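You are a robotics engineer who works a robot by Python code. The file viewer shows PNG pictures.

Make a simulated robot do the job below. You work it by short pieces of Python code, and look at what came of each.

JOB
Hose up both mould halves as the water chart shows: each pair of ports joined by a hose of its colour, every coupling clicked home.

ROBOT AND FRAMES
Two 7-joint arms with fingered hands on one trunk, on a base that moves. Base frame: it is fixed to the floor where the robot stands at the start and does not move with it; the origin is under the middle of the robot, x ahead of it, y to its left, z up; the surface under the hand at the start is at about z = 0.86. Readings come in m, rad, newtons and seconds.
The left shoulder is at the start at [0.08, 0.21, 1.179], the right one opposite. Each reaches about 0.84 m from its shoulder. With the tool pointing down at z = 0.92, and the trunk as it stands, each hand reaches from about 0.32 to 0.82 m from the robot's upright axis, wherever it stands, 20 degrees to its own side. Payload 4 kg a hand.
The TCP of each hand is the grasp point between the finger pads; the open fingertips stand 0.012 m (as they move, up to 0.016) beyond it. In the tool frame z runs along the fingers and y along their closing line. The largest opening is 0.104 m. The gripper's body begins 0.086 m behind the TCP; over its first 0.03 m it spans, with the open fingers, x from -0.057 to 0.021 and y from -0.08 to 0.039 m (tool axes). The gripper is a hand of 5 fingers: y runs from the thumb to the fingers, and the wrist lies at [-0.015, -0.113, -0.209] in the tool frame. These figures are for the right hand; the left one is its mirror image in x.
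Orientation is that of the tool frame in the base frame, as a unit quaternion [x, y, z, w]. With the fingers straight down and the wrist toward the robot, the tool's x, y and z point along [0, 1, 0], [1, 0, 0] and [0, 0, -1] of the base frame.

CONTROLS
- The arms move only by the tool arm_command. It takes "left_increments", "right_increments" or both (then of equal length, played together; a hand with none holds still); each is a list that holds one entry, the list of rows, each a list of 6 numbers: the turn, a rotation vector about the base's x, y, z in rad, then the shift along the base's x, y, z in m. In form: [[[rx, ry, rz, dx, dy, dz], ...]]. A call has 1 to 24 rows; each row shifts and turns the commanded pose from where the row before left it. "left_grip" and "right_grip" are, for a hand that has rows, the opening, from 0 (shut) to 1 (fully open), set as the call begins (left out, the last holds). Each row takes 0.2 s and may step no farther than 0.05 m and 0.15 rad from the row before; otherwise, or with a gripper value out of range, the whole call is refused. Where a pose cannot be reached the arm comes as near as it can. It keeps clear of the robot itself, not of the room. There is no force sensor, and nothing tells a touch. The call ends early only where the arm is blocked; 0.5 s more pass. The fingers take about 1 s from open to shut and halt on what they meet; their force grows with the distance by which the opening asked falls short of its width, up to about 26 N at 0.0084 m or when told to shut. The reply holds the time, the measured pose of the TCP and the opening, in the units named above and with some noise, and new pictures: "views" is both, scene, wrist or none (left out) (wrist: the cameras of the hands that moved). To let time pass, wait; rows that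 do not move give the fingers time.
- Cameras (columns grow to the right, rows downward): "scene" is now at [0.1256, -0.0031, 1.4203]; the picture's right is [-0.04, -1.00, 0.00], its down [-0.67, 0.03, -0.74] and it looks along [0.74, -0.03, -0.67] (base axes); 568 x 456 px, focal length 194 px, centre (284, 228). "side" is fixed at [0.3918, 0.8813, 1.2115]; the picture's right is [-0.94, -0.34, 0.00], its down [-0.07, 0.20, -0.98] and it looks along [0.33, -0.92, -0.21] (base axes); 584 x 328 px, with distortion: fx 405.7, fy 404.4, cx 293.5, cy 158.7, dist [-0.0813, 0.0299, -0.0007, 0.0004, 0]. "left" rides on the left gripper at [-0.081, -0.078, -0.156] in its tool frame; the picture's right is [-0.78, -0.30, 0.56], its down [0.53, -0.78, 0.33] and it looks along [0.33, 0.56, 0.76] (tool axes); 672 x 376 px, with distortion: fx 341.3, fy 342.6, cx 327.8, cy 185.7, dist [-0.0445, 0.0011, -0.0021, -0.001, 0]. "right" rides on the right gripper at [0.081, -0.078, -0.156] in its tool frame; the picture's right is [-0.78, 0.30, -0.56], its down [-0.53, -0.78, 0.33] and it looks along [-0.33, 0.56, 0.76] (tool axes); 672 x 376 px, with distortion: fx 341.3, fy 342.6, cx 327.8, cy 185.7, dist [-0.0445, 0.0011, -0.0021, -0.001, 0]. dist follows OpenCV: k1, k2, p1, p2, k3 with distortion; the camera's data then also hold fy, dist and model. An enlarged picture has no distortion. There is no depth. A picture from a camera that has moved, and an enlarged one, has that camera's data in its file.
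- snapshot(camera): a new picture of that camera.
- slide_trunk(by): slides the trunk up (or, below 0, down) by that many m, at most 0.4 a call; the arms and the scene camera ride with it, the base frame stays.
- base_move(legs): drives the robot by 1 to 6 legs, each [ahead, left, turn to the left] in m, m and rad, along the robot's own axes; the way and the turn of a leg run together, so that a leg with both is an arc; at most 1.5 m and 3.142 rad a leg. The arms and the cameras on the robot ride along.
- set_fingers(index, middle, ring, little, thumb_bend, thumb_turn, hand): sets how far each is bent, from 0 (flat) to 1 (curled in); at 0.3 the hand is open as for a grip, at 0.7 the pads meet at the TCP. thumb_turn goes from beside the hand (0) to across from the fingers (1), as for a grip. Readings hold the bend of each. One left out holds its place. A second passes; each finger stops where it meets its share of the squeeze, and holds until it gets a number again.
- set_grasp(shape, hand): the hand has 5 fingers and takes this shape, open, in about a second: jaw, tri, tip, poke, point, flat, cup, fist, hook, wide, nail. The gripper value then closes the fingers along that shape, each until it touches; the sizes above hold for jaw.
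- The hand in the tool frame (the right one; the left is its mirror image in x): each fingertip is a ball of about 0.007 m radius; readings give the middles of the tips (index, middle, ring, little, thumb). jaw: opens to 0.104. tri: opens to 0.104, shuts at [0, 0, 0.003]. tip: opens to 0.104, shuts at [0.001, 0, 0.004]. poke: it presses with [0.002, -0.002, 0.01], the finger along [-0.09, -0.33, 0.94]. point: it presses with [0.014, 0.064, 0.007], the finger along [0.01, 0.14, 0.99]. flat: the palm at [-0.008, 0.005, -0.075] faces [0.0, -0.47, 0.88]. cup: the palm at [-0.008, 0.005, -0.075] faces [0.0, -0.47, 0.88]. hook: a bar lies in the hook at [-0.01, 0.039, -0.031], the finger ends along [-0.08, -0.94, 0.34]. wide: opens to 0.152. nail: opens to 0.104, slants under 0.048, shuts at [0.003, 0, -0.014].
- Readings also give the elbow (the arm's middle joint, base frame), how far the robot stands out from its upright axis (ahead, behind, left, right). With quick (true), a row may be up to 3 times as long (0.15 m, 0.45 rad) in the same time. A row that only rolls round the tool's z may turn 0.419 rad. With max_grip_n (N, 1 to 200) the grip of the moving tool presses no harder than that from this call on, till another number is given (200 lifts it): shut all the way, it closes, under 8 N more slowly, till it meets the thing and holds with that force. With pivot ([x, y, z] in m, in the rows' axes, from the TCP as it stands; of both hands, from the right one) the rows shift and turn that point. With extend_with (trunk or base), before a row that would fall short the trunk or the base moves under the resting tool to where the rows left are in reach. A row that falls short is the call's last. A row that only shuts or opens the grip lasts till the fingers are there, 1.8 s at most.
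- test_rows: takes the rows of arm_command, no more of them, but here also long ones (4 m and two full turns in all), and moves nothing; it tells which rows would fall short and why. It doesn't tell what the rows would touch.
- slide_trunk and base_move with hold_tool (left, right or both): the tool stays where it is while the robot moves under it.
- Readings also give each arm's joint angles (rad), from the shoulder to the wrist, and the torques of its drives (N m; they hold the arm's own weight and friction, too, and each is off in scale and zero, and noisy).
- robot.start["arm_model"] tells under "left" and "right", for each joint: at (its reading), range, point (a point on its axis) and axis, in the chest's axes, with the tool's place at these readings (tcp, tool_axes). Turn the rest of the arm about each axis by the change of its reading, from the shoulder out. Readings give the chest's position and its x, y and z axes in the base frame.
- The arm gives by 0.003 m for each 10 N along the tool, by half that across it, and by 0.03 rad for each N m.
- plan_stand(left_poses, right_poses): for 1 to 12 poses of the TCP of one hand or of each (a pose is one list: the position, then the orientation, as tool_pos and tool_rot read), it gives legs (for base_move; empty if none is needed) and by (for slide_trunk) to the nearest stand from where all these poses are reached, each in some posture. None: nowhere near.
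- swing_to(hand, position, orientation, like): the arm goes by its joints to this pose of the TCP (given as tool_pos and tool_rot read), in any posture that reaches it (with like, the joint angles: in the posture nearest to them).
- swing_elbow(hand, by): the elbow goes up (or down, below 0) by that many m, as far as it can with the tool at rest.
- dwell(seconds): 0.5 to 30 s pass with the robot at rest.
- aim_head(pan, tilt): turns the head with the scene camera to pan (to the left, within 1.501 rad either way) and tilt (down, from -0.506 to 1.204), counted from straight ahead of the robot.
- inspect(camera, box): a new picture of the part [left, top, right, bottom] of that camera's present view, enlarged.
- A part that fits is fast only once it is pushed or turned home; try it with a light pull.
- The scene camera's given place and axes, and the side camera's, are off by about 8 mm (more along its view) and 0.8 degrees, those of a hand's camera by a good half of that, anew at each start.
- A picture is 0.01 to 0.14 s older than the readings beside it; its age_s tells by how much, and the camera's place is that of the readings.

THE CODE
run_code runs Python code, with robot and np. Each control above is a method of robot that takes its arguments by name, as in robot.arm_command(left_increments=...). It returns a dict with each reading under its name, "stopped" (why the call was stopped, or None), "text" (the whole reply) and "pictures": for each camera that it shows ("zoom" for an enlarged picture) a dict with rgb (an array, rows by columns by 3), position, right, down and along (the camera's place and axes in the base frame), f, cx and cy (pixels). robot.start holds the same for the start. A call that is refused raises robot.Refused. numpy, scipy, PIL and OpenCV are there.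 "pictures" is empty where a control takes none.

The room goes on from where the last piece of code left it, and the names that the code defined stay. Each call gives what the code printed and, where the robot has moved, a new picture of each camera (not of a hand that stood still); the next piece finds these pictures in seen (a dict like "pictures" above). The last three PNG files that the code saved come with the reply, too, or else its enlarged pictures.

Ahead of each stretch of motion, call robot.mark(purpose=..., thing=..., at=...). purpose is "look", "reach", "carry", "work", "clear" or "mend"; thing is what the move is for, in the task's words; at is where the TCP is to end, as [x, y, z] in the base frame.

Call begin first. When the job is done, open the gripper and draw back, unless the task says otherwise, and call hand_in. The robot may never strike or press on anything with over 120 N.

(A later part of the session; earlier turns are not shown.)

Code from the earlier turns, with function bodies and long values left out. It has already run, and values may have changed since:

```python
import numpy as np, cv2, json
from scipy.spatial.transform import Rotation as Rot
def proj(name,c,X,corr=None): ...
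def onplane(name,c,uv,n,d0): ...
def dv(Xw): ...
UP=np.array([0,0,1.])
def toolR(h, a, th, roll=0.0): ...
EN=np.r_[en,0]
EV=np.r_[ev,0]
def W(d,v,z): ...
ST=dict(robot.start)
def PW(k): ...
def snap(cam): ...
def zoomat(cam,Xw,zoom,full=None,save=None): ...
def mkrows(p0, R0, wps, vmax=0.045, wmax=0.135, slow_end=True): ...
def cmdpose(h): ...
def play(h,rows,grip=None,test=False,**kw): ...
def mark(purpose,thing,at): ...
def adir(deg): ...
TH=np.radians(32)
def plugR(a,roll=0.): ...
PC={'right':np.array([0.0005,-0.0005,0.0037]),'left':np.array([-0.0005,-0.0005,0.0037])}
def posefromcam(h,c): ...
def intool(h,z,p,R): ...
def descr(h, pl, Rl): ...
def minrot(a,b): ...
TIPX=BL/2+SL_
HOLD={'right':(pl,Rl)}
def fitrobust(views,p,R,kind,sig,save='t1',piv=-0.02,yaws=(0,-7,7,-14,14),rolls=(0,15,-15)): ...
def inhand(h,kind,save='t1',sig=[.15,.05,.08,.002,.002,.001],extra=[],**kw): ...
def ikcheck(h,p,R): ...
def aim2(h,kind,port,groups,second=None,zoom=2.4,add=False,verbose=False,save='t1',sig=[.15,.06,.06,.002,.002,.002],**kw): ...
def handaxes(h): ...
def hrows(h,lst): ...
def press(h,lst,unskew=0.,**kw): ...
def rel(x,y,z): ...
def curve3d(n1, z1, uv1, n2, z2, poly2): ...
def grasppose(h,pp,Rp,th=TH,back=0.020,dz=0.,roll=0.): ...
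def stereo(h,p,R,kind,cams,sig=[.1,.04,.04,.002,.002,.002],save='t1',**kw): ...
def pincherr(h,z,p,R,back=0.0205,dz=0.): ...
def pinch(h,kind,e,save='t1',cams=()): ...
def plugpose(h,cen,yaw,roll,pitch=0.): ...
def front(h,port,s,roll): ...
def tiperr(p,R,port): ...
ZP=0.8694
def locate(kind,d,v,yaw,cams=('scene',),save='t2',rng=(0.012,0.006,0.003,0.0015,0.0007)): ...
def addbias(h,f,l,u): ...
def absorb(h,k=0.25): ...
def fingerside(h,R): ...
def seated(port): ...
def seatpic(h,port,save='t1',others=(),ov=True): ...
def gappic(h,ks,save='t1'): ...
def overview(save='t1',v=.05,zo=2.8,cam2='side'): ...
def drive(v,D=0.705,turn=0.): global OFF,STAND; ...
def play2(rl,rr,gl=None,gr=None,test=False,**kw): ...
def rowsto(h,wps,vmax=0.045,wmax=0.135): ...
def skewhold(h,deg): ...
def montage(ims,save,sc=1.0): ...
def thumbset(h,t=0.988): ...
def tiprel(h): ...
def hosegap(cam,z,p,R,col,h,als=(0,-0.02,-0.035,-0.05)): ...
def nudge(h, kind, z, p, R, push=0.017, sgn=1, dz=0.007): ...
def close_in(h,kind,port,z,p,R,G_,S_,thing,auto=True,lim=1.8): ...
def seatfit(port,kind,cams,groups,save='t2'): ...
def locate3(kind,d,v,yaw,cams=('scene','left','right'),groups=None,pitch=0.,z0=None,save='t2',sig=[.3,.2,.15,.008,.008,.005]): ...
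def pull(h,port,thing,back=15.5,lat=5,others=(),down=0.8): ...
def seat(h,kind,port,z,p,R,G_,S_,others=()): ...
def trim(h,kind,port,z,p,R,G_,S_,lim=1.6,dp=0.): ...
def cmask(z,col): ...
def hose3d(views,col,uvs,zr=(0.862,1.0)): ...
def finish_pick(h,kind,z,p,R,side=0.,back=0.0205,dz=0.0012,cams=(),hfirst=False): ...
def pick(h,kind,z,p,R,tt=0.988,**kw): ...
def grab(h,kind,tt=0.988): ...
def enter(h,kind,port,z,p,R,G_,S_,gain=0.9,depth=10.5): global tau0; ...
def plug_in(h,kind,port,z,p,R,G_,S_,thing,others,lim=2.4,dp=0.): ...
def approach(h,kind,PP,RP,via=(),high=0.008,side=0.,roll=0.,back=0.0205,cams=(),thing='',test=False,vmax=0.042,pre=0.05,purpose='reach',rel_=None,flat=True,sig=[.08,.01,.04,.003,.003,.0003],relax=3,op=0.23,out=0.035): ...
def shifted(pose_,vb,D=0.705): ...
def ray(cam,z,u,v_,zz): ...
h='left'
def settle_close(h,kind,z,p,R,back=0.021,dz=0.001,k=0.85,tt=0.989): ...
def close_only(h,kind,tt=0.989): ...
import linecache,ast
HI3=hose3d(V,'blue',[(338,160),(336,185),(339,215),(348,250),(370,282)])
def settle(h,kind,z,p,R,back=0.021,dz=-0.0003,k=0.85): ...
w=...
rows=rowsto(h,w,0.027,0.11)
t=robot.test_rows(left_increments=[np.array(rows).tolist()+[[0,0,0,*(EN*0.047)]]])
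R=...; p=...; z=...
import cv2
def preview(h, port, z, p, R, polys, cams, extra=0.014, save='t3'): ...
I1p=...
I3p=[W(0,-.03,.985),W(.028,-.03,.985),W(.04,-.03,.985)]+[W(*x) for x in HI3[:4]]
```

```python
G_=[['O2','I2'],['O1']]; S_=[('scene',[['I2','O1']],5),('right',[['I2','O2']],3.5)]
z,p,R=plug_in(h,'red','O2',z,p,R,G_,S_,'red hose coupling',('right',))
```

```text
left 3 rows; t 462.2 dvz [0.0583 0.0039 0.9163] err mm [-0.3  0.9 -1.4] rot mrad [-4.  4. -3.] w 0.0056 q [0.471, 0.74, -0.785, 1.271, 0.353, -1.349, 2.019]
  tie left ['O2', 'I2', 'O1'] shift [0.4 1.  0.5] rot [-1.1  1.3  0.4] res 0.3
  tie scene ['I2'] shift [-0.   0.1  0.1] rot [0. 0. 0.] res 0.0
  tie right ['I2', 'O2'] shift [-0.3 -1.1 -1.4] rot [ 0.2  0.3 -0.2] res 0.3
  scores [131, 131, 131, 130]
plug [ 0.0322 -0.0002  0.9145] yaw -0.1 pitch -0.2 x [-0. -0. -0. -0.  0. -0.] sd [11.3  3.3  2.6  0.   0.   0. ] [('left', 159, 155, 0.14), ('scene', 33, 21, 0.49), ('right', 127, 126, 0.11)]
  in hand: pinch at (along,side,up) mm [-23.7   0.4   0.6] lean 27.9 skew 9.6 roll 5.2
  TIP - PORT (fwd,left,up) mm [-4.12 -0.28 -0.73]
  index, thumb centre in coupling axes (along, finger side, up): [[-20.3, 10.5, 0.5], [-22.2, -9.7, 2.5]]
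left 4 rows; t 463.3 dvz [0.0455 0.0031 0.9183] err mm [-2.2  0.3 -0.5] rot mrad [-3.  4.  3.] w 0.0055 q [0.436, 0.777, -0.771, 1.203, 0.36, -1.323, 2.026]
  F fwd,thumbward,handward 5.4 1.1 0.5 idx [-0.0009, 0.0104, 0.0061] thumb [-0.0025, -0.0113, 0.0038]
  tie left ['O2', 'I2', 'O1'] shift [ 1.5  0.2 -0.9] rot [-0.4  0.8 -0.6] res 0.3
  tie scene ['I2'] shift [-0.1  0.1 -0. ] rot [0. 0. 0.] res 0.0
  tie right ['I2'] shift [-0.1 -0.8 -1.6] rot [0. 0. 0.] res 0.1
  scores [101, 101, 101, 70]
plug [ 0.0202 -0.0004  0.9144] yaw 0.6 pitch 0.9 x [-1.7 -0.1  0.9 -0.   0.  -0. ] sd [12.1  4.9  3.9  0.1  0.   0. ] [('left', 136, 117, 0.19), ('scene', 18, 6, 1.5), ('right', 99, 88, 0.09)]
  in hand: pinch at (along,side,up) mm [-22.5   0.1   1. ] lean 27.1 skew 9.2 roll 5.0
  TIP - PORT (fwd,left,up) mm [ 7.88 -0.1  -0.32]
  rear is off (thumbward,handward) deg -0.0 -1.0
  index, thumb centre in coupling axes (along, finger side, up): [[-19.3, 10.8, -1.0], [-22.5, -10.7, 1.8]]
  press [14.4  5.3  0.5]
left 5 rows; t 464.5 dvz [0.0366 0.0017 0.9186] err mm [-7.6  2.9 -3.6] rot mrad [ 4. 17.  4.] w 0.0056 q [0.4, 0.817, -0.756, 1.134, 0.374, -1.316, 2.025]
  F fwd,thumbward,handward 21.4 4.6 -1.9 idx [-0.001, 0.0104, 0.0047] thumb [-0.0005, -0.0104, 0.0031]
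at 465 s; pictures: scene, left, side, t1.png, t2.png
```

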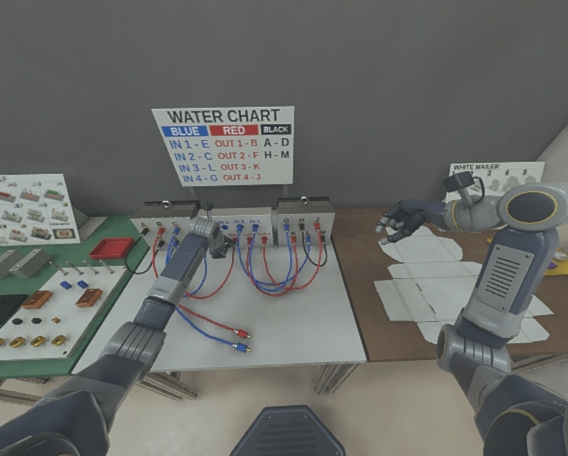

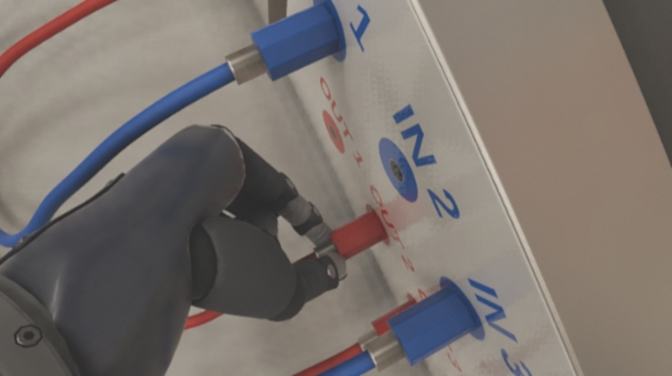

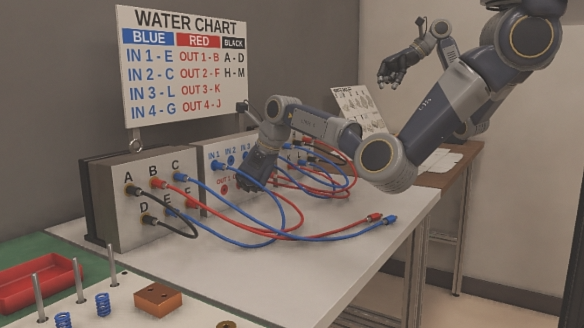

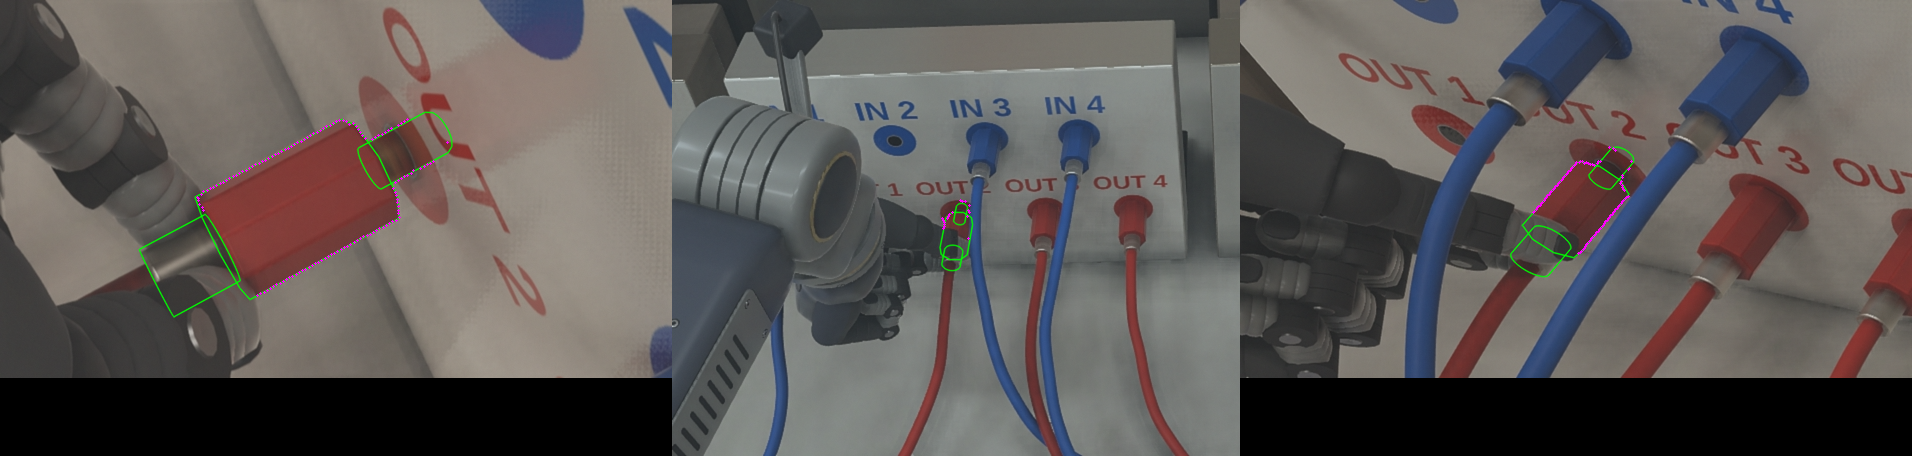

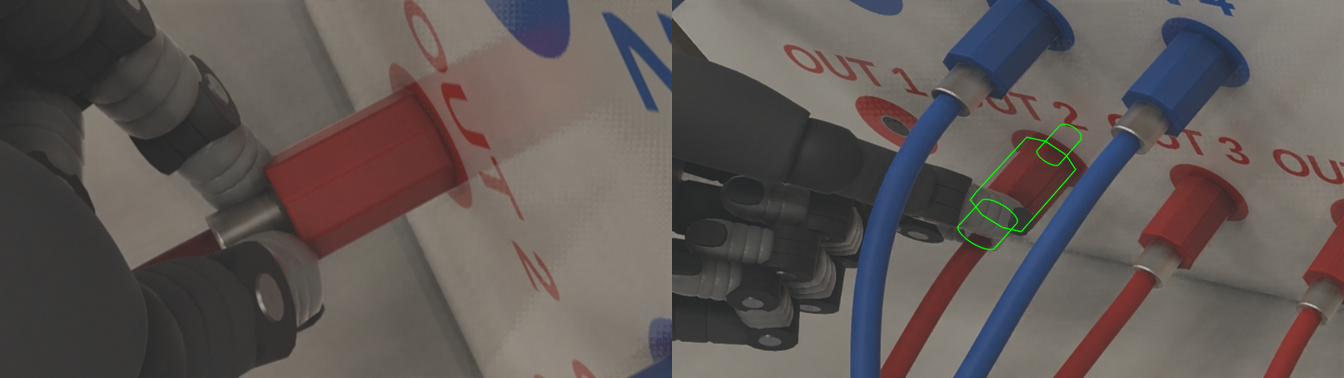

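```python
pull(h,'O2','red hose coupling in OUT 2',back=15,lat=5.2,others=('right',),down=1.3)
zc=snap('scene')
X0=onplane('scene',zc,(240.5,333.5),UP,ZP); X1=onplane('scene',zc,(240,347.5),UP,ZP); print(dv(X0),dv(X1))
P8,R8=locate('red',*dv(X0)[:2],-112,cams=('scene','side'),save='t2')
P9,R9=locate('blue',*dv(X1)[:2],-108,cams=('scene','side'),save='t3')
zs=zoomat('scene',P8,6); hosegap('scene',zs,P8,R8,'blue',h,als=(0.0,-0.02,-0.035,-0.05,-0.08))
```

```text
left 3 rows; t 465.6 dvz [0.0404 0.0018 0.9189] err mm [ 3.6 -0.5  0.7] rot mrad [-3. -2. -1.] w 0.0057 q [0.429, 0.777, -0.761, 1.199, 0.351, -1.316, 2.021]
  F fwd,thumbward,handward -4.2 0.5 -1.9 idx [-0.001, 0.0104, 0.0047] thumb [-0.0039, -0.0083, 0.0027]
[ 0.3481 -0.0604  0.8694] [ 0.3853 -0.0637  0.8694]
plug [ 0.3524 -0.0644  0.8692] yaw -111.7 pitch -0.0 x [44.1  0.4  4.6  5.3 -2.4 -0.2] sd [29.7  4.1  5.6  0.1  0.1  0.1] [('scene', 103, 79, 0.32), ('side', 95, 85, 0.19)]
plug [ 0.3889 -0.0674  0.8693] yaw -108.9 pitch -0.0 x [ 93.    0.1 -15.5   4.6  -2.3  -0.1] sd [24.7  4.3  5.4  0.1  0.1  0.1] [('scene', 111, 95, 0.44), ('side', 98, 73, 0.45)]
   scene blue (offset to finger side, width): [(0.0, [(-31.9, 16.5)]), (-0.02, [(-34.5, 6.6)]), (-0.035, [(-35.5, 6.3)]), (-0.05, [(-36.4, 6.9)]), (-0.08, [(-38.2, 6.3)])]
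at 466 s; pictures: scene, left, side, t1.png, t2.png, t3.png
```

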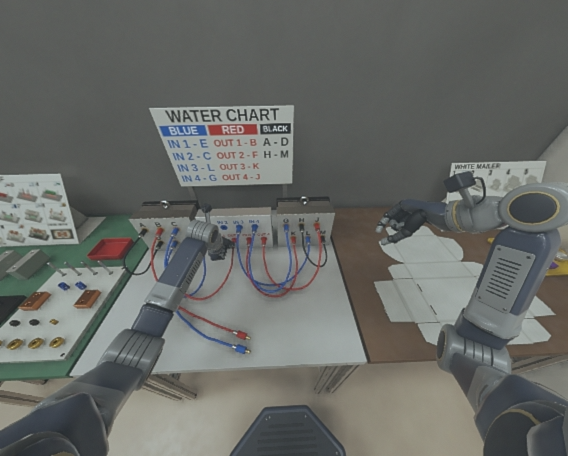

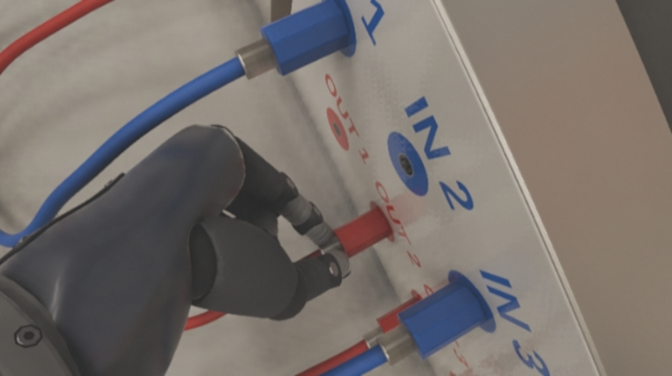

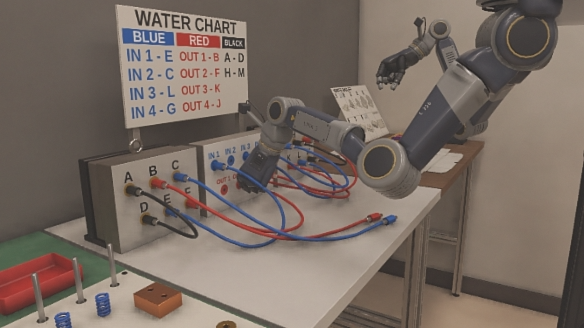

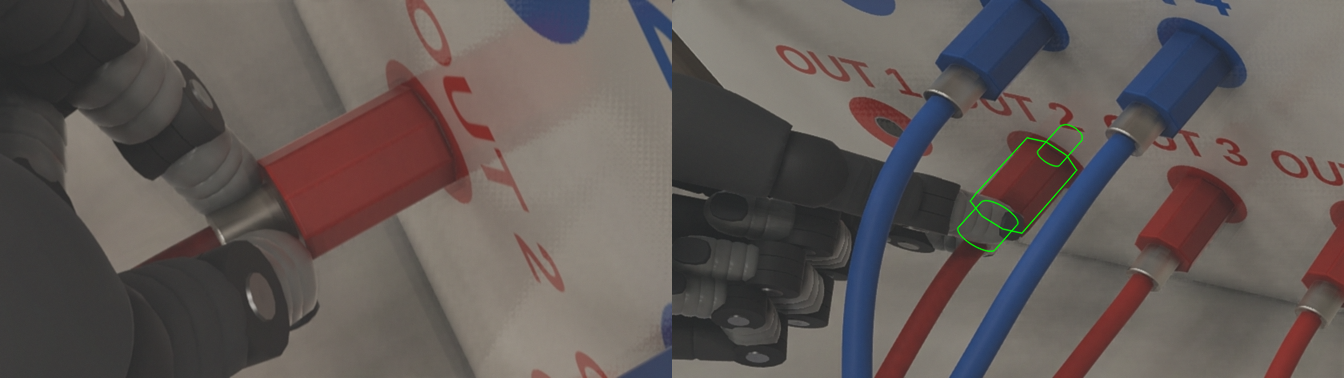

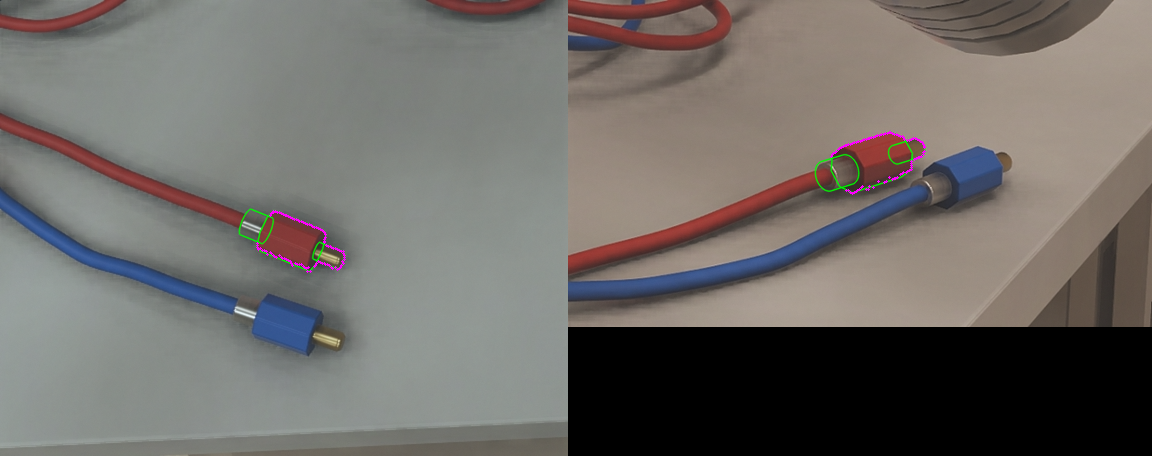

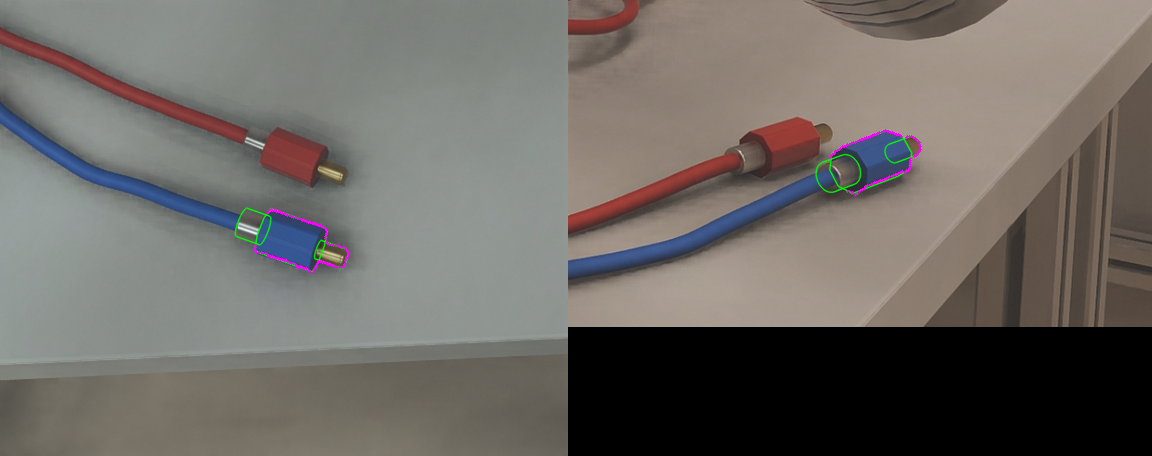

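```python
pc,Rc=cmdpose(h)
via=[(pc-EN*0.07+UP*0.03+EV*0.004,Rc),(W(.20,0.0,.985),toolR(h,adir(-18),TH,np.radians(28))),(W(.285,-.01,.985),toolR(h,adir(-66),TH,np.radians(10)))]
et,eu=handaxes(h); R0=plugR(np.r_[R8[:2,0],0]); pg,Rg=grasppose(h,P8,R0,back=0.0205,dz=0.0012); p1=pg+UP*0.008
rr=mkrows(pc,Rc,[(pc+eu*0.016-EN*0.012,Rc)]+via+[(p1+(UP*0.6-Rg[:,2]*0.4)*0.05,Rg),(p1,Rg)],0.042,0.145)
t=robot.test_rows(left_increments=[np.array(rr).tolist()[:24]]); print(len(rr),t['text'][:30])
if 'every row' in t['text']:
    z,p,R=approach(h,'red',P8,R8,via=via,thing='loose coupling of the red hose from B',rel_='red hose coupling in OUT 2',cams=(),op=0.2,out=0.016,side=-0.001)
    overview('ov',v=0.0)
    seatfit('O2','red',['scene','right','side'],[['I2','O1']],save='t3')
```

```text
18 every row is in reach
left fin
(array([ 1.22, -0.14, -0.75,  1.89,  0.73, -1.66, -0.55]), np.float64(0.0), np.float64(0.35))
left 2 rows; t 466.5 dvz [0.0404 0.0019 0.9164] err mm [ 0.5 -0.4 -1.8] rot mrad [-5.  1. -1.] w 0.0214 q [0.422, 0.78, -0.759, 1.185, 0.354, -1.309, 2.018]
left 19 rows; t 471.3 dvz [ 0.3435 -0.0452  0.8811] err mm [ 0.9 -2.3 -0.1] rot mrad [ 4.  0. -1.] w 0.0209 q [1.515, -0.208, -0.99, 1.899, 0.656, -1.71, -0.611]
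  scores [117, 118]
plug [ 0.3541 -0.0627  0.869 ] yaw -111.6 pitch -0.1 x [-0.1  0.6  0.2 -0.  -0.   0. ] sd [34.5  6.9  3.2  0.1  0.1  0.3] [('left', 157, 147, 0.22)]
  in hand: pinch at (along,side,up) mm [-19.4   2.1   9.2] lean 32.0 skew 0.2 roll -3.0
pinch err [-1.1  1.7 -8.1] [0.0001, 0.0174, 0.0041] [0.0, -0.019, 0.0028]
  tie scene ['I2', 'O1'] shift [-0.1  0.1 -0. ] rot [0. 0. 0.] res 0.0
  tie right ['I2'] shift [-2.   0.4 -0.7] rot [0. 0. 0.] res 0.1
  tie side ['I2', 'O1'] shift [0.  0.1 0.1] rot [-0.1  0.1  0. ] res 0.1
  scores [18, 17, 20, 19, 17]
plug [ 0.0143 -0.0002  0.9148] yaw 0.2 pitch 1.2 x [-0.1 -0.3 -0.1  0.   0.   0. ] sd [10.8  9.2  9.2  0.1  0.1  0.1] [('scene', 33, 22, 0.26), ('right', 105, 95, 0.08), ('side', 55, 50, 0.11)]
   O2 gap to the face mm 0.43
at 471 s; pictures: scene, left, side, t1.png, ov.png, t3.png
```

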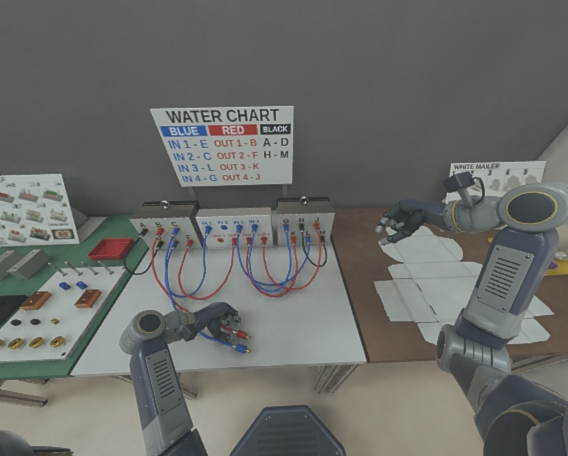

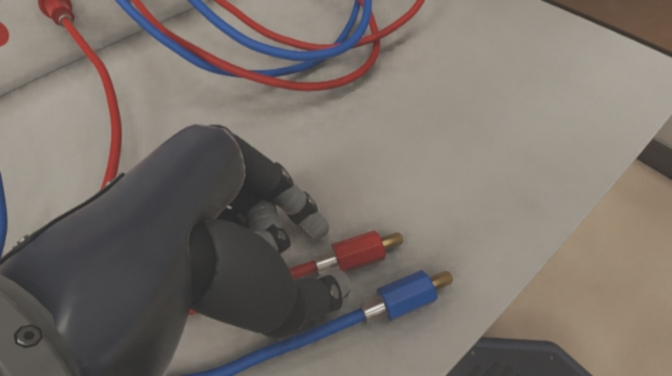

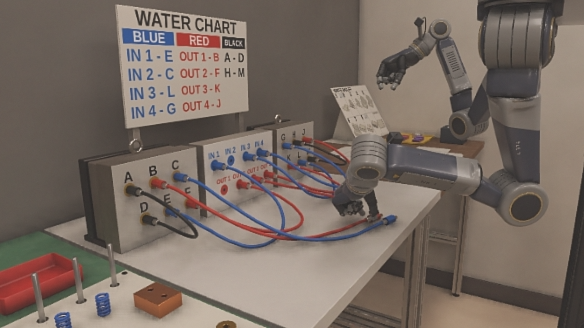

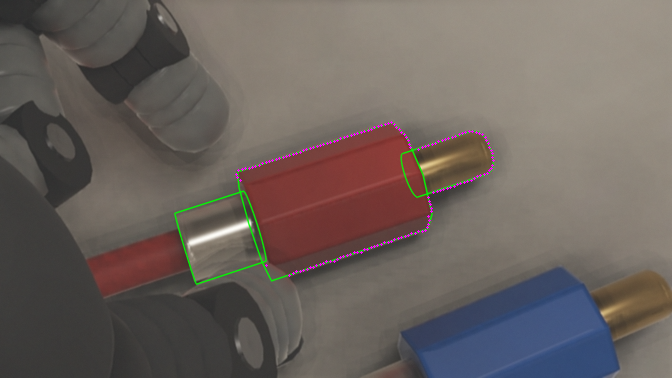

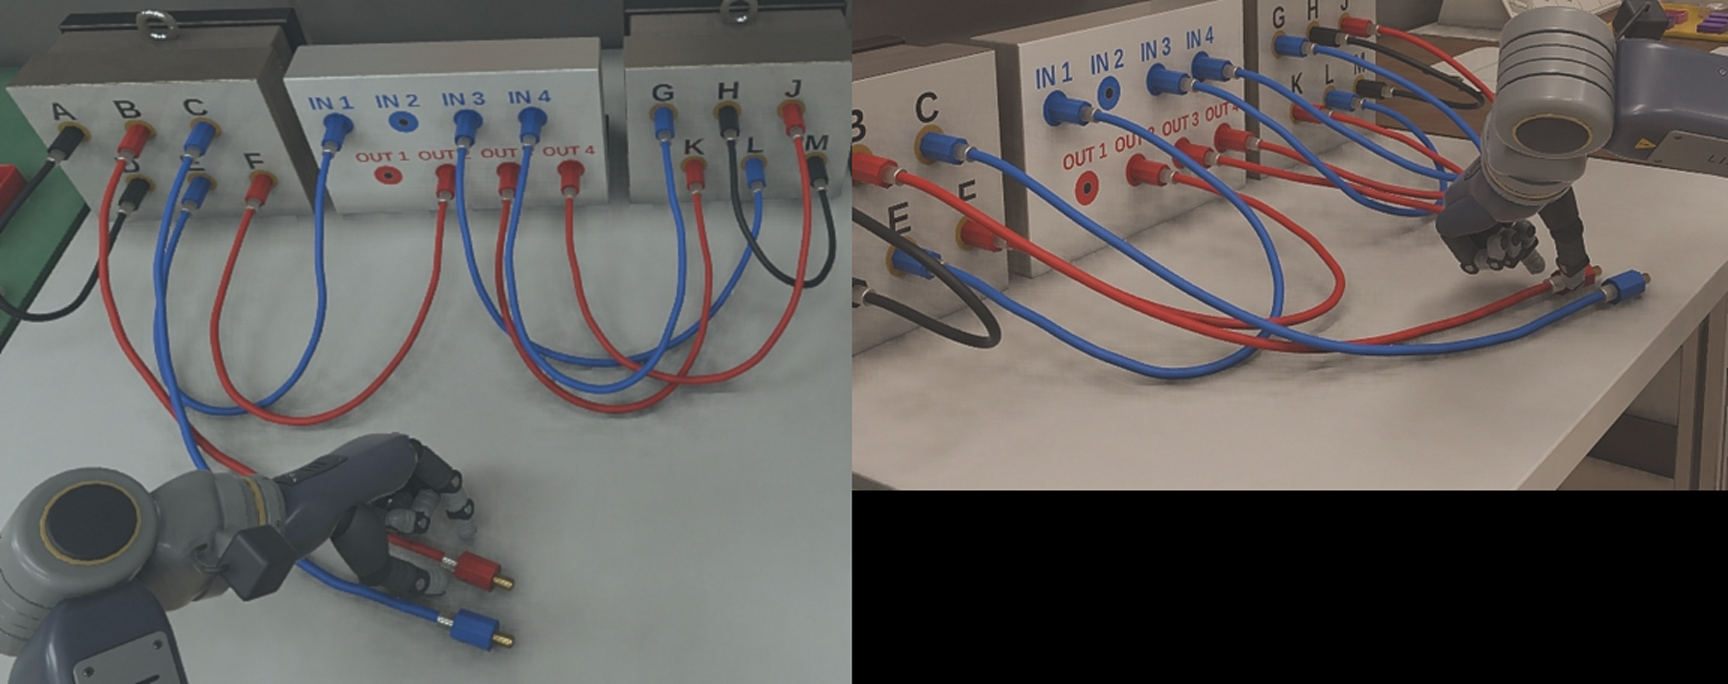

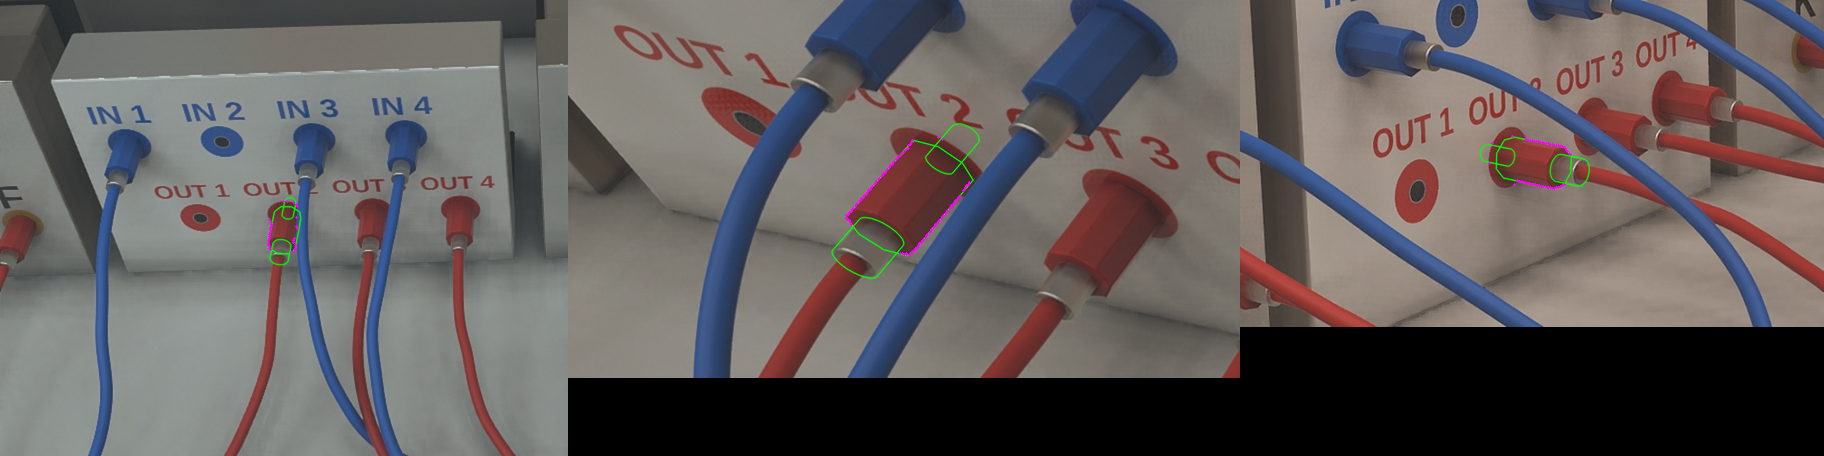

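```python
z,p,R=settle(h,'red',z,p,R,back=0.0213,dz=-0.0004)
e=pincherr(h,z,p,R,0.021,0.); print(e@R[:,0],e@fingerside(h,R),e[2])
if -0.0006<e@R[:,0]<0.0018 and abs(e[2])<0.0013 and abs(e@fingerside(h,R))<0.003: z,p,R=close_only(h,'red',0.991)
```

```text
left 2 rows; t 472.1 dvz [ 0.3428 -0.0433  0.8735] err mm [ 2.  -2.1  2. ] rot mrad [ 2.  2. -1.] w 0.0209 q [1.513, -0.209, -0.972, 1.873, 0.656, -1.698, -0.641]
  scores [123, 124]
plug [ 0.3536 -0.064   0.8689] yaw -111.4 pitch -0.2 x [-3.   0.2  0.   0.   0.  -0.1] sd [33.5  6.7  3.   0.1  0.1  0.3] [('left', 162, 149, 0.21)]
  in hand: pinch at (along,side,up) mm [-22.2   0.6   0.8] lean 32.0 skew 0.3 roll -4.1
  index, thumb centre in coupling axes (along, finger side, up): [[-22.4, 18.5, 0.2], [-23.2, -17.9, 1.4]]
0.0012196850371064974 -0.0005852202483328604 -0.0008827820824626187
left 1 rows; t 473.6 dvz [ 0.3427 -0.0437  0.8733] err mm [ 2.  -2.5  1.8] rot mrad [ 3.  0. -1.] w 0.0053 q [1.513, -0.211, -0.97, 1.873, 0.654, -1.696, -0.642]
  tips [[-0.0007, 0.0062, 0.004], [0.0017, -0.0135, 0.0029]] gap 0.0199
  scores [125, 124, 123, 121]
plug [ 0.3566 -0.0625  0.8687] yaw -116.5 pitch 0.1 x [-6.9 -0.9 -0.6 -0.   0.  -0. ] sd [65.7  9.6  4.2  0.1  0.2  0.5] [('left', 164, 145, 0.22)]
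  in hand: pinch at (along,side,up) mm [-21.8   2.3   0.9] lean 31.7 skew -4.7 roll -1.9
  index, thumb centre in coupling axes (along, finger side, up): [[-22.0, 8.9, 0.9], [-23.0, -10.9, 0.5]]
  thumb set: tips [-0.0105, 0.005, 0.0036] [-0.0033, -0.0117, 0.0038] w 0.0048
  scores [70, 73, 82, 78]
plug [ 0.3617 -0.0631  0.8681] yaw -136.2 pitch 0.7 x [  6.  -11.4   2.    0.1  -0.   -0.3] sd [22.9 39.   6.9  0.5  0.2  1. ] [('left', 120, 89, 0.18)]
  in hand: pinch at (along,side,up) mm [-25.5  -1.1   2.6] lean 31.1 skew -24.5 roll -28.7
  index, thumb centre in coupling axes (along, finger side, up): [[-20.0, 6.2, 6.9], [-18.6, -11.5, 3.0]]
at 475 s; pictures: scene, left, side, t3.png, t1.png, t2.png
```

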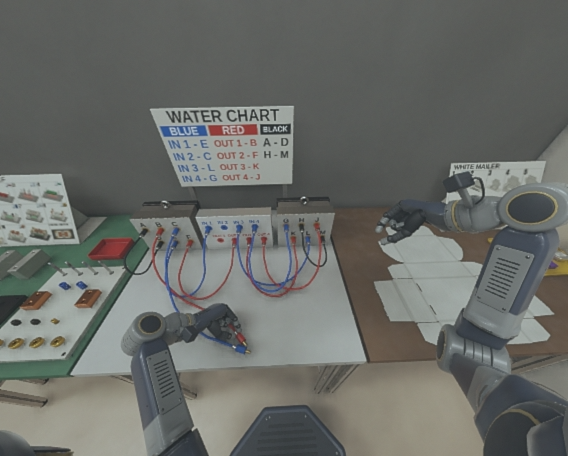

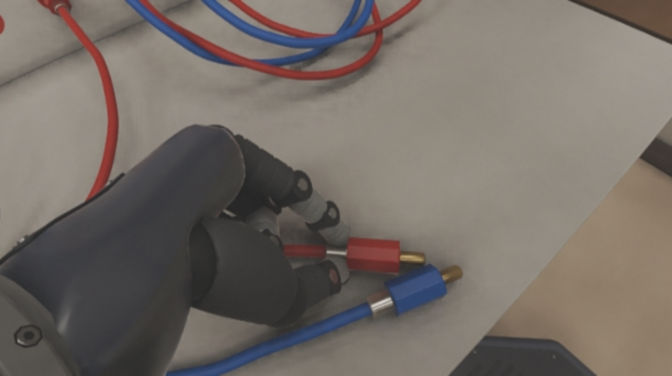

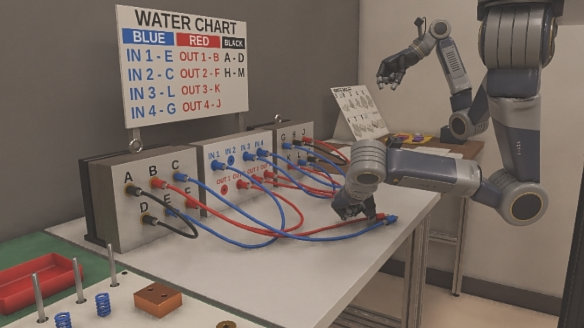

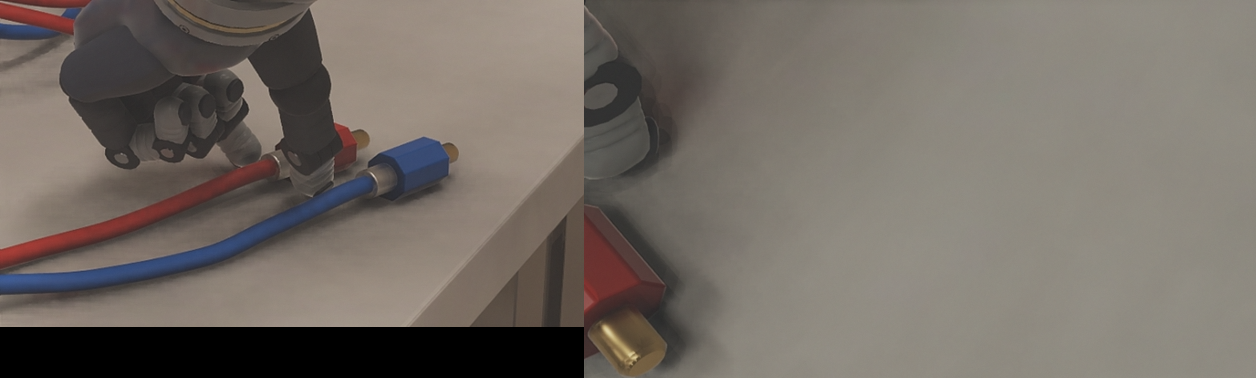

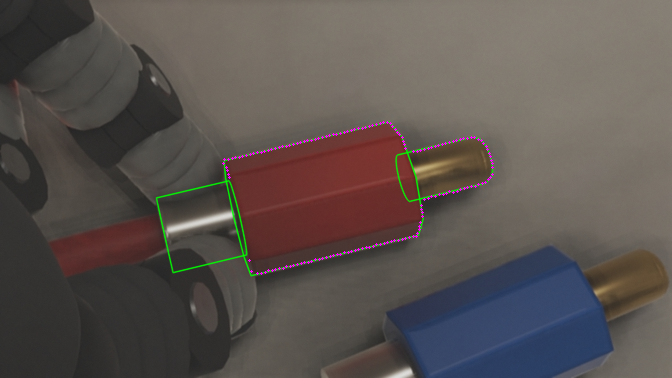

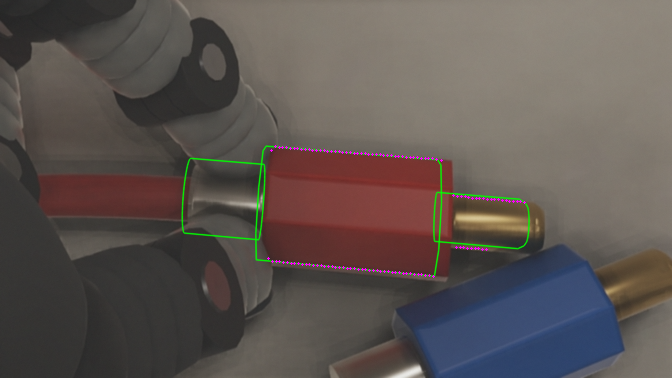

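```python
ks=sorted([k for k in linecache.cache if k.startswith('code')],key=lambda s:int(s[4:]))
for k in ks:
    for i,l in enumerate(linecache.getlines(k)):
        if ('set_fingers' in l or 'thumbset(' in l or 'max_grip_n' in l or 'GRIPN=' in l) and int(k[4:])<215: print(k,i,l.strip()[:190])
z=zoomat(h,p,3.6); p,R=fitrobust([(h,z),('side',zoomat('side',p,6))],p+R[:,0]*0.002,plugR(adir(-136)),'red',[.3,.05,.2,.005,.005,.002],save='t1',yaws=(0,-5,5))
HOLD[h]=intool(h,z,p,R); descr(h,*HOLD[h]); tiprel(h)
```

```text
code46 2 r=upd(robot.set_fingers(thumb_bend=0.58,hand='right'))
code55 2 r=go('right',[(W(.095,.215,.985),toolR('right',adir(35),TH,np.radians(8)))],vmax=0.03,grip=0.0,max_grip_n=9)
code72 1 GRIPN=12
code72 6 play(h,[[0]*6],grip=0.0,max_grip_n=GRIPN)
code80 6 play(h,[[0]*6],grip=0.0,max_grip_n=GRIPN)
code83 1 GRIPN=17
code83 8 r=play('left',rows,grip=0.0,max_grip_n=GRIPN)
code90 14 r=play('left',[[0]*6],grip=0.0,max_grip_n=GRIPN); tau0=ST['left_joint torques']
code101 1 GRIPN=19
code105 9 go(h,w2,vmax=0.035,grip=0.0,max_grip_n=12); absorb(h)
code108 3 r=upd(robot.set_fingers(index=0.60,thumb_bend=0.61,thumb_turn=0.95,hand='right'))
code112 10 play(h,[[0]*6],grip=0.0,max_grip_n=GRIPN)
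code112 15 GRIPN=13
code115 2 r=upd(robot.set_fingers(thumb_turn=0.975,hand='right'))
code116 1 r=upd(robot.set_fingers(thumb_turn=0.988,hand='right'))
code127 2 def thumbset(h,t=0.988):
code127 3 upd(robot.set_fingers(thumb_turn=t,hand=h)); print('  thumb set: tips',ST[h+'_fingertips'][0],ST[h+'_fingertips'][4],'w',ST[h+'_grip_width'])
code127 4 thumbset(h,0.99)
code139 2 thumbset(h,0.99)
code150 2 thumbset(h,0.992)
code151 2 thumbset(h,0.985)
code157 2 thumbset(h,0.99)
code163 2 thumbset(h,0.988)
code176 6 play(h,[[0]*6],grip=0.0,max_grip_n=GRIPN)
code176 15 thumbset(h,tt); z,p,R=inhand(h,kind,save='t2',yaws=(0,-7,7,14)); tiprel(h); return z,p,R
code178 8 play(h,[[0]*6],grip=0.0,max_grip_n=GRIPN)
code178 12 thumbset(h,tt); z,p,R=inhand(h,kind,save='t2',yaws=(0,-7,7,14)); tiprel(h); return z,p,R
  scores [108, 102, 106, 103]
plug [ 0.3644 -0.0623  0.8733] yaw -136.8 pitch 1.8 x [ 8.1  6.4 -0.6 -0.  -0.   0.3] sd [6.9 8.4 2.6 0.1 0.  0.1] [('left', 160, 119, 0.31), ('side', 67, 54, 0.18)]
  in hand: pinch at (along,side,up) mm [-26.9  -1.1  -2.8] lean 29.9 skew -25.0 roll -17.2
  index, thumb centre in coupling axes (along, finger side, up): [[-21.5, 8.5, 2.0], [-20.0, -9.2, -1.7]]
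at 475 s; pictures: t1.png
```

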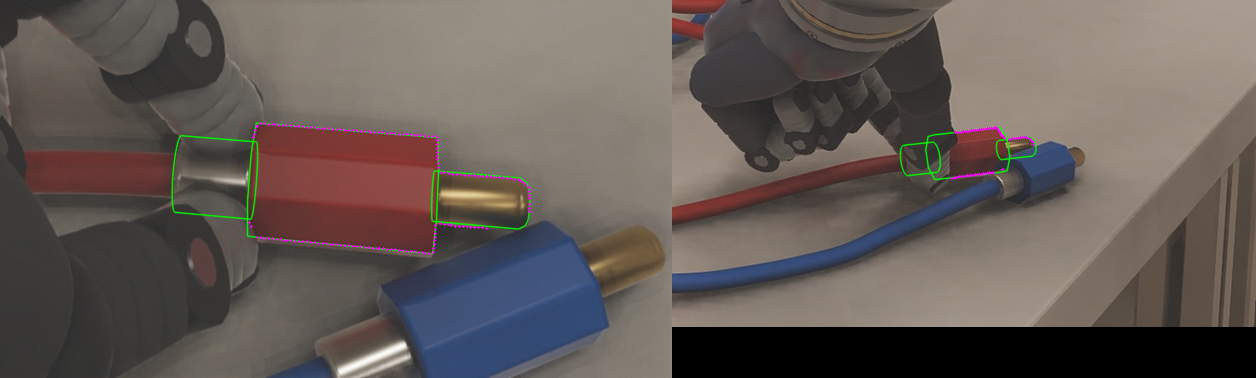

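```python
mark('mend','loose coupling of the red hose from B',cmdpose(h)[0])
thumbset(h,0.983)
z=zoomat(h,p,3.2); 
pt,Rt=posefromcam(h,z); tp=np.array(ST[h+'_fingertips'])[[0,4]]; mid=pt+Rt@tp.mean(0)
best=None
for y_ in (-137,-122,-108,-95):
    try:
        p_,R_=fitrobust([(h,z)],mid+adir(y_)*0.0215,plugR(adir(y_)),'red',[.3,.08,.15,.004,.004,.002],save='t%d'%(abs(y_)),yaws=(0,),rolls=(0,15))
    except Exception as ex: print(ex)
montage([z['rgb']],'t1')
```

```text
thumb set: tips [-0.0105, 0.005, 0.0036] [-0.0033, -0.0135, 0.003] w 0.0046
  scores [93, 93, 67]
plug [ 0.3641 -0.0632  0.8735] yaw -135.3 pitch 1.8 x [ 0.  -2.9 -0.7 -0.  -0.  -0. ] sd [14.  17.6  2.3  0.1  0.   0.7] [('left', 160, 132, 0.45)]
  scores [17, 17, 17]
plug [ 0.3618 -0.0646  0.8715] yaw -125.0 pitch 2.7 x [-0.5 -7.  -6.5  0.1  0.4 -0.4] sd [41.8 31.9 25.1  0.2  0.6  0.8] [('left', 50, 25, 1.05)]
  scores [6, 9, 10]
plug [ 0.3563 -0.0686  0.8732] yaw -113.5 pitch 0.7 x [9.2 1.4 1.  0.  0.  0. ] sd [165.9  71.1  12.2   0.6   0.6   2. ] [('left', 14, 11, 0.07)]
  scores [1, 1, 0]
plug [ 0.3522 -0.0688  0.8732] yaw -95.0 pitch -0.0 x [0. 0. 0. 0. 0. 0.] sd [300.  80. 150.   4.   4.   2.] []
at 476 s; pictures: scene, side, t122.png, t108.png, t1.png
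```

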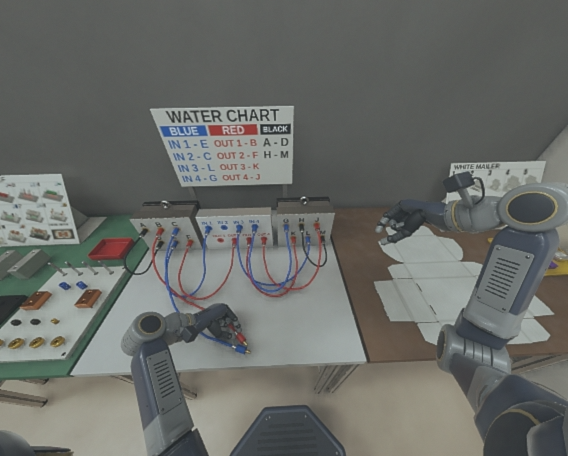

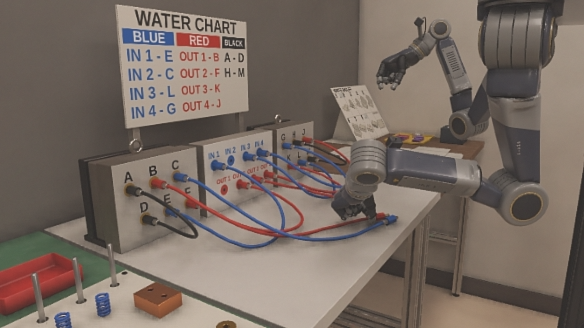

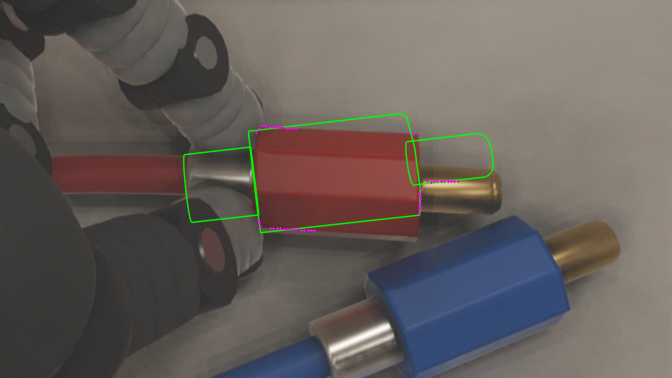

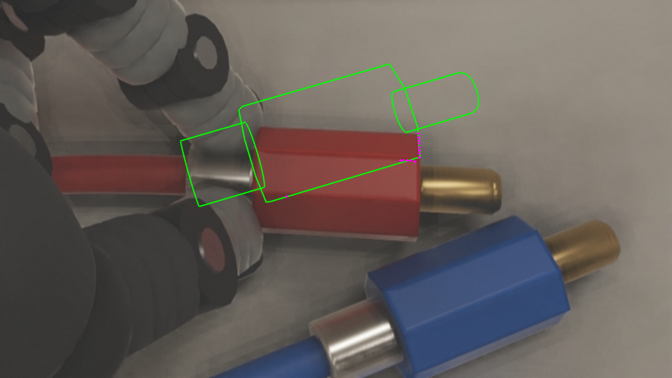

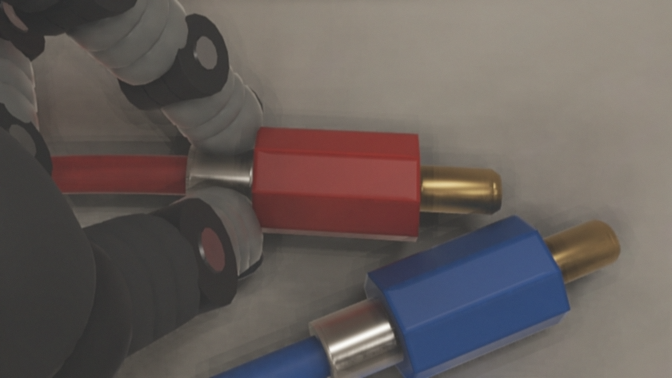

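```python
play(h,[[0]*6,[0]*6],grip=0.19)
z=zoomat(h,W(.357,-.063,ZP),3.4)
p,R=fitrobust([(h,z)],W(.358,-.063,ZP),plugR(adir(-122)),'red',[.3,.01,.2,.005,.005,.0003],save='t1',yaws=(0,-6,6,-12,12))
HOLD[h]=intool(h,z,p,R); descr(h,*HOLD[h]); tiprel(h)
hosegap(h,zoomat(h,p,2),p,R,'blue',h,als=(0.01,0,-0.01,-0.02,-0.035))
```

```text
left 2 rows; t 476.9 dvz [ 0.3427 -0.0435  0.8731] err mm [ 2.  -2.3  1.6] rot mrad [5. 1. 0.] w 0.0213 q [1.513, -0.211, -0.97, 1.871, 0.654, -1.696, -0.642]
  scores [105, 118, 111, 125]
plug [ 0.3587 -0.0641  0.8689] yaw -112.5 pitch -0.1 x [80.8 -2.5 -2.4 -0.  -0.2  0. ] sd [47.2  4.   9.   0.1  0.5  0.2] [('left', 164, 150, 0.22)]
  in hand: pinch at (along,side,up) mm [-24.    3.2   3.7] lean 31.9 skew -0.8 roll 42.2
  index, thumb centre in coupling axes (along, finger side, up): [[-24.7, 22.6, 0.1], [-24.3, -12.6, 1.4]]
   left blue (offset to finger side, width): [(0.01, [(-28.6, 17.7)]), (0, []), (-0.01, []), (-0.02, [(-31.0, 6.3)]), (-0.035, [(-32.1, 6.0)])]
at 477 s; pictures: scene, left, side, t1.png
```

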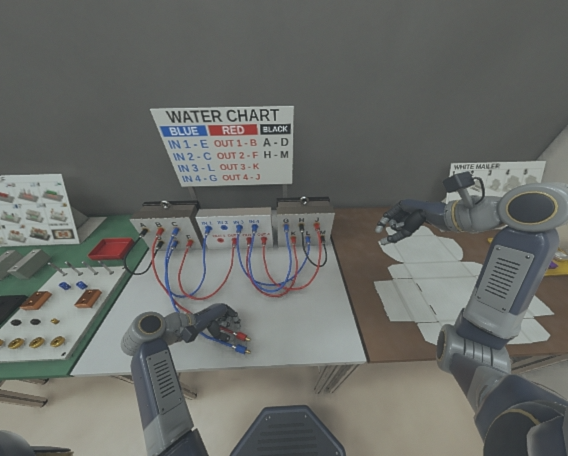

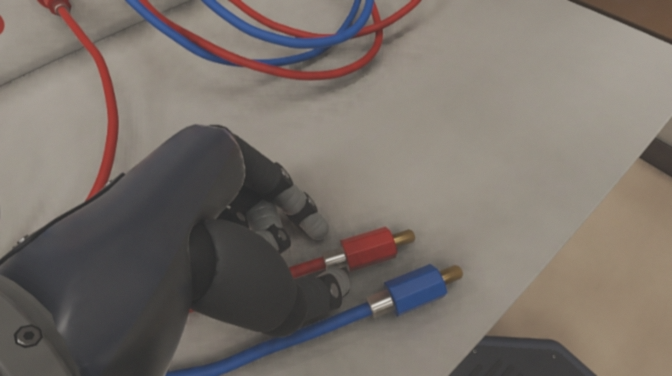

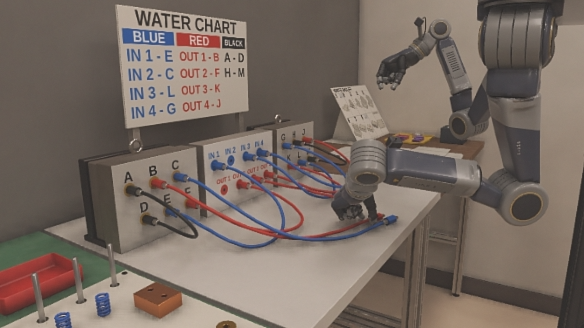

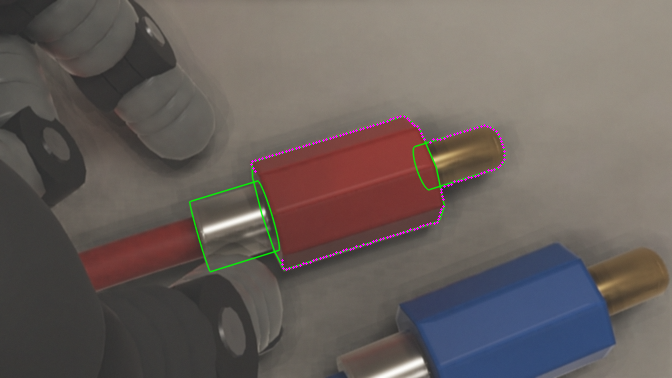

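```python
e=pincherr(h,z,p,R,0.0212,0.0)-fingerside(h,R)*0.0008
pt,Rt=posefromcam(h,z); pin=pt+Rt@PC[h]; dR=Rot.from_rotvec([0,0,np.radians(-5)]).as_matrix()
p1=pin+e+dR@(pt-pin); d_=p1-pt
print(ikcheck(h,p1,dR@Rt))
play(h,[[0,0,np.radians(-2.5),*(d_/2)]]*2)
z,p,R=stereo(h,p,plugR(R[:,0]),'red',[],sig=[.08,.01,.04,.003,.003,.0003],yaws=(0,-3,3),rolls=(0,15,30)); tiprel(h)
e=pincherr(h,z,p,R,0.021,0.); print(e@R[:,0],e@fingerside(h,R),e[2])
```

```text
(array([ 1.22, -0.1 , -0.77,  1.83,  0.76, -1.69, -0.61]), np.float64(0.0), np.float64(0.32))
left 2 rows; t 477.7 dvz [ 0.35   -0.0409  0.8735] err mm [0.9 0.9 2.6] rot mrad [1. 3. 2.] w 0.0212 q [1.504, -0.148, -0.997, 1.843, 0.71, -1.737, -0.656]
  scores [120, 120, 115, 115]
plug [ 0.3585 -0.0625  0.8687] yaw -112.7 pitch -0.0 x [ 9.1 -0.6  0.1 -0.   0.  -0. ] sd [49.1  6.9  3.5  0.1  0.1  0.2] [('left', 159, 141, 0.23)]
  in hand: pinch at (along,side,up) mm [-23.   -2.3   1.2] lean 32.0 skew 4.0 roll -1.2
  index, thumb centre in coupling axes (along, finger side, up): [[-22.2, 15.4, 0.6], [-24.8, -19.7, 2.0]]
0.0019622109306429132 0.0023191528583289805 -0.001193463891775326
at 478 s; pictures: scene, left, side, t1.png
```

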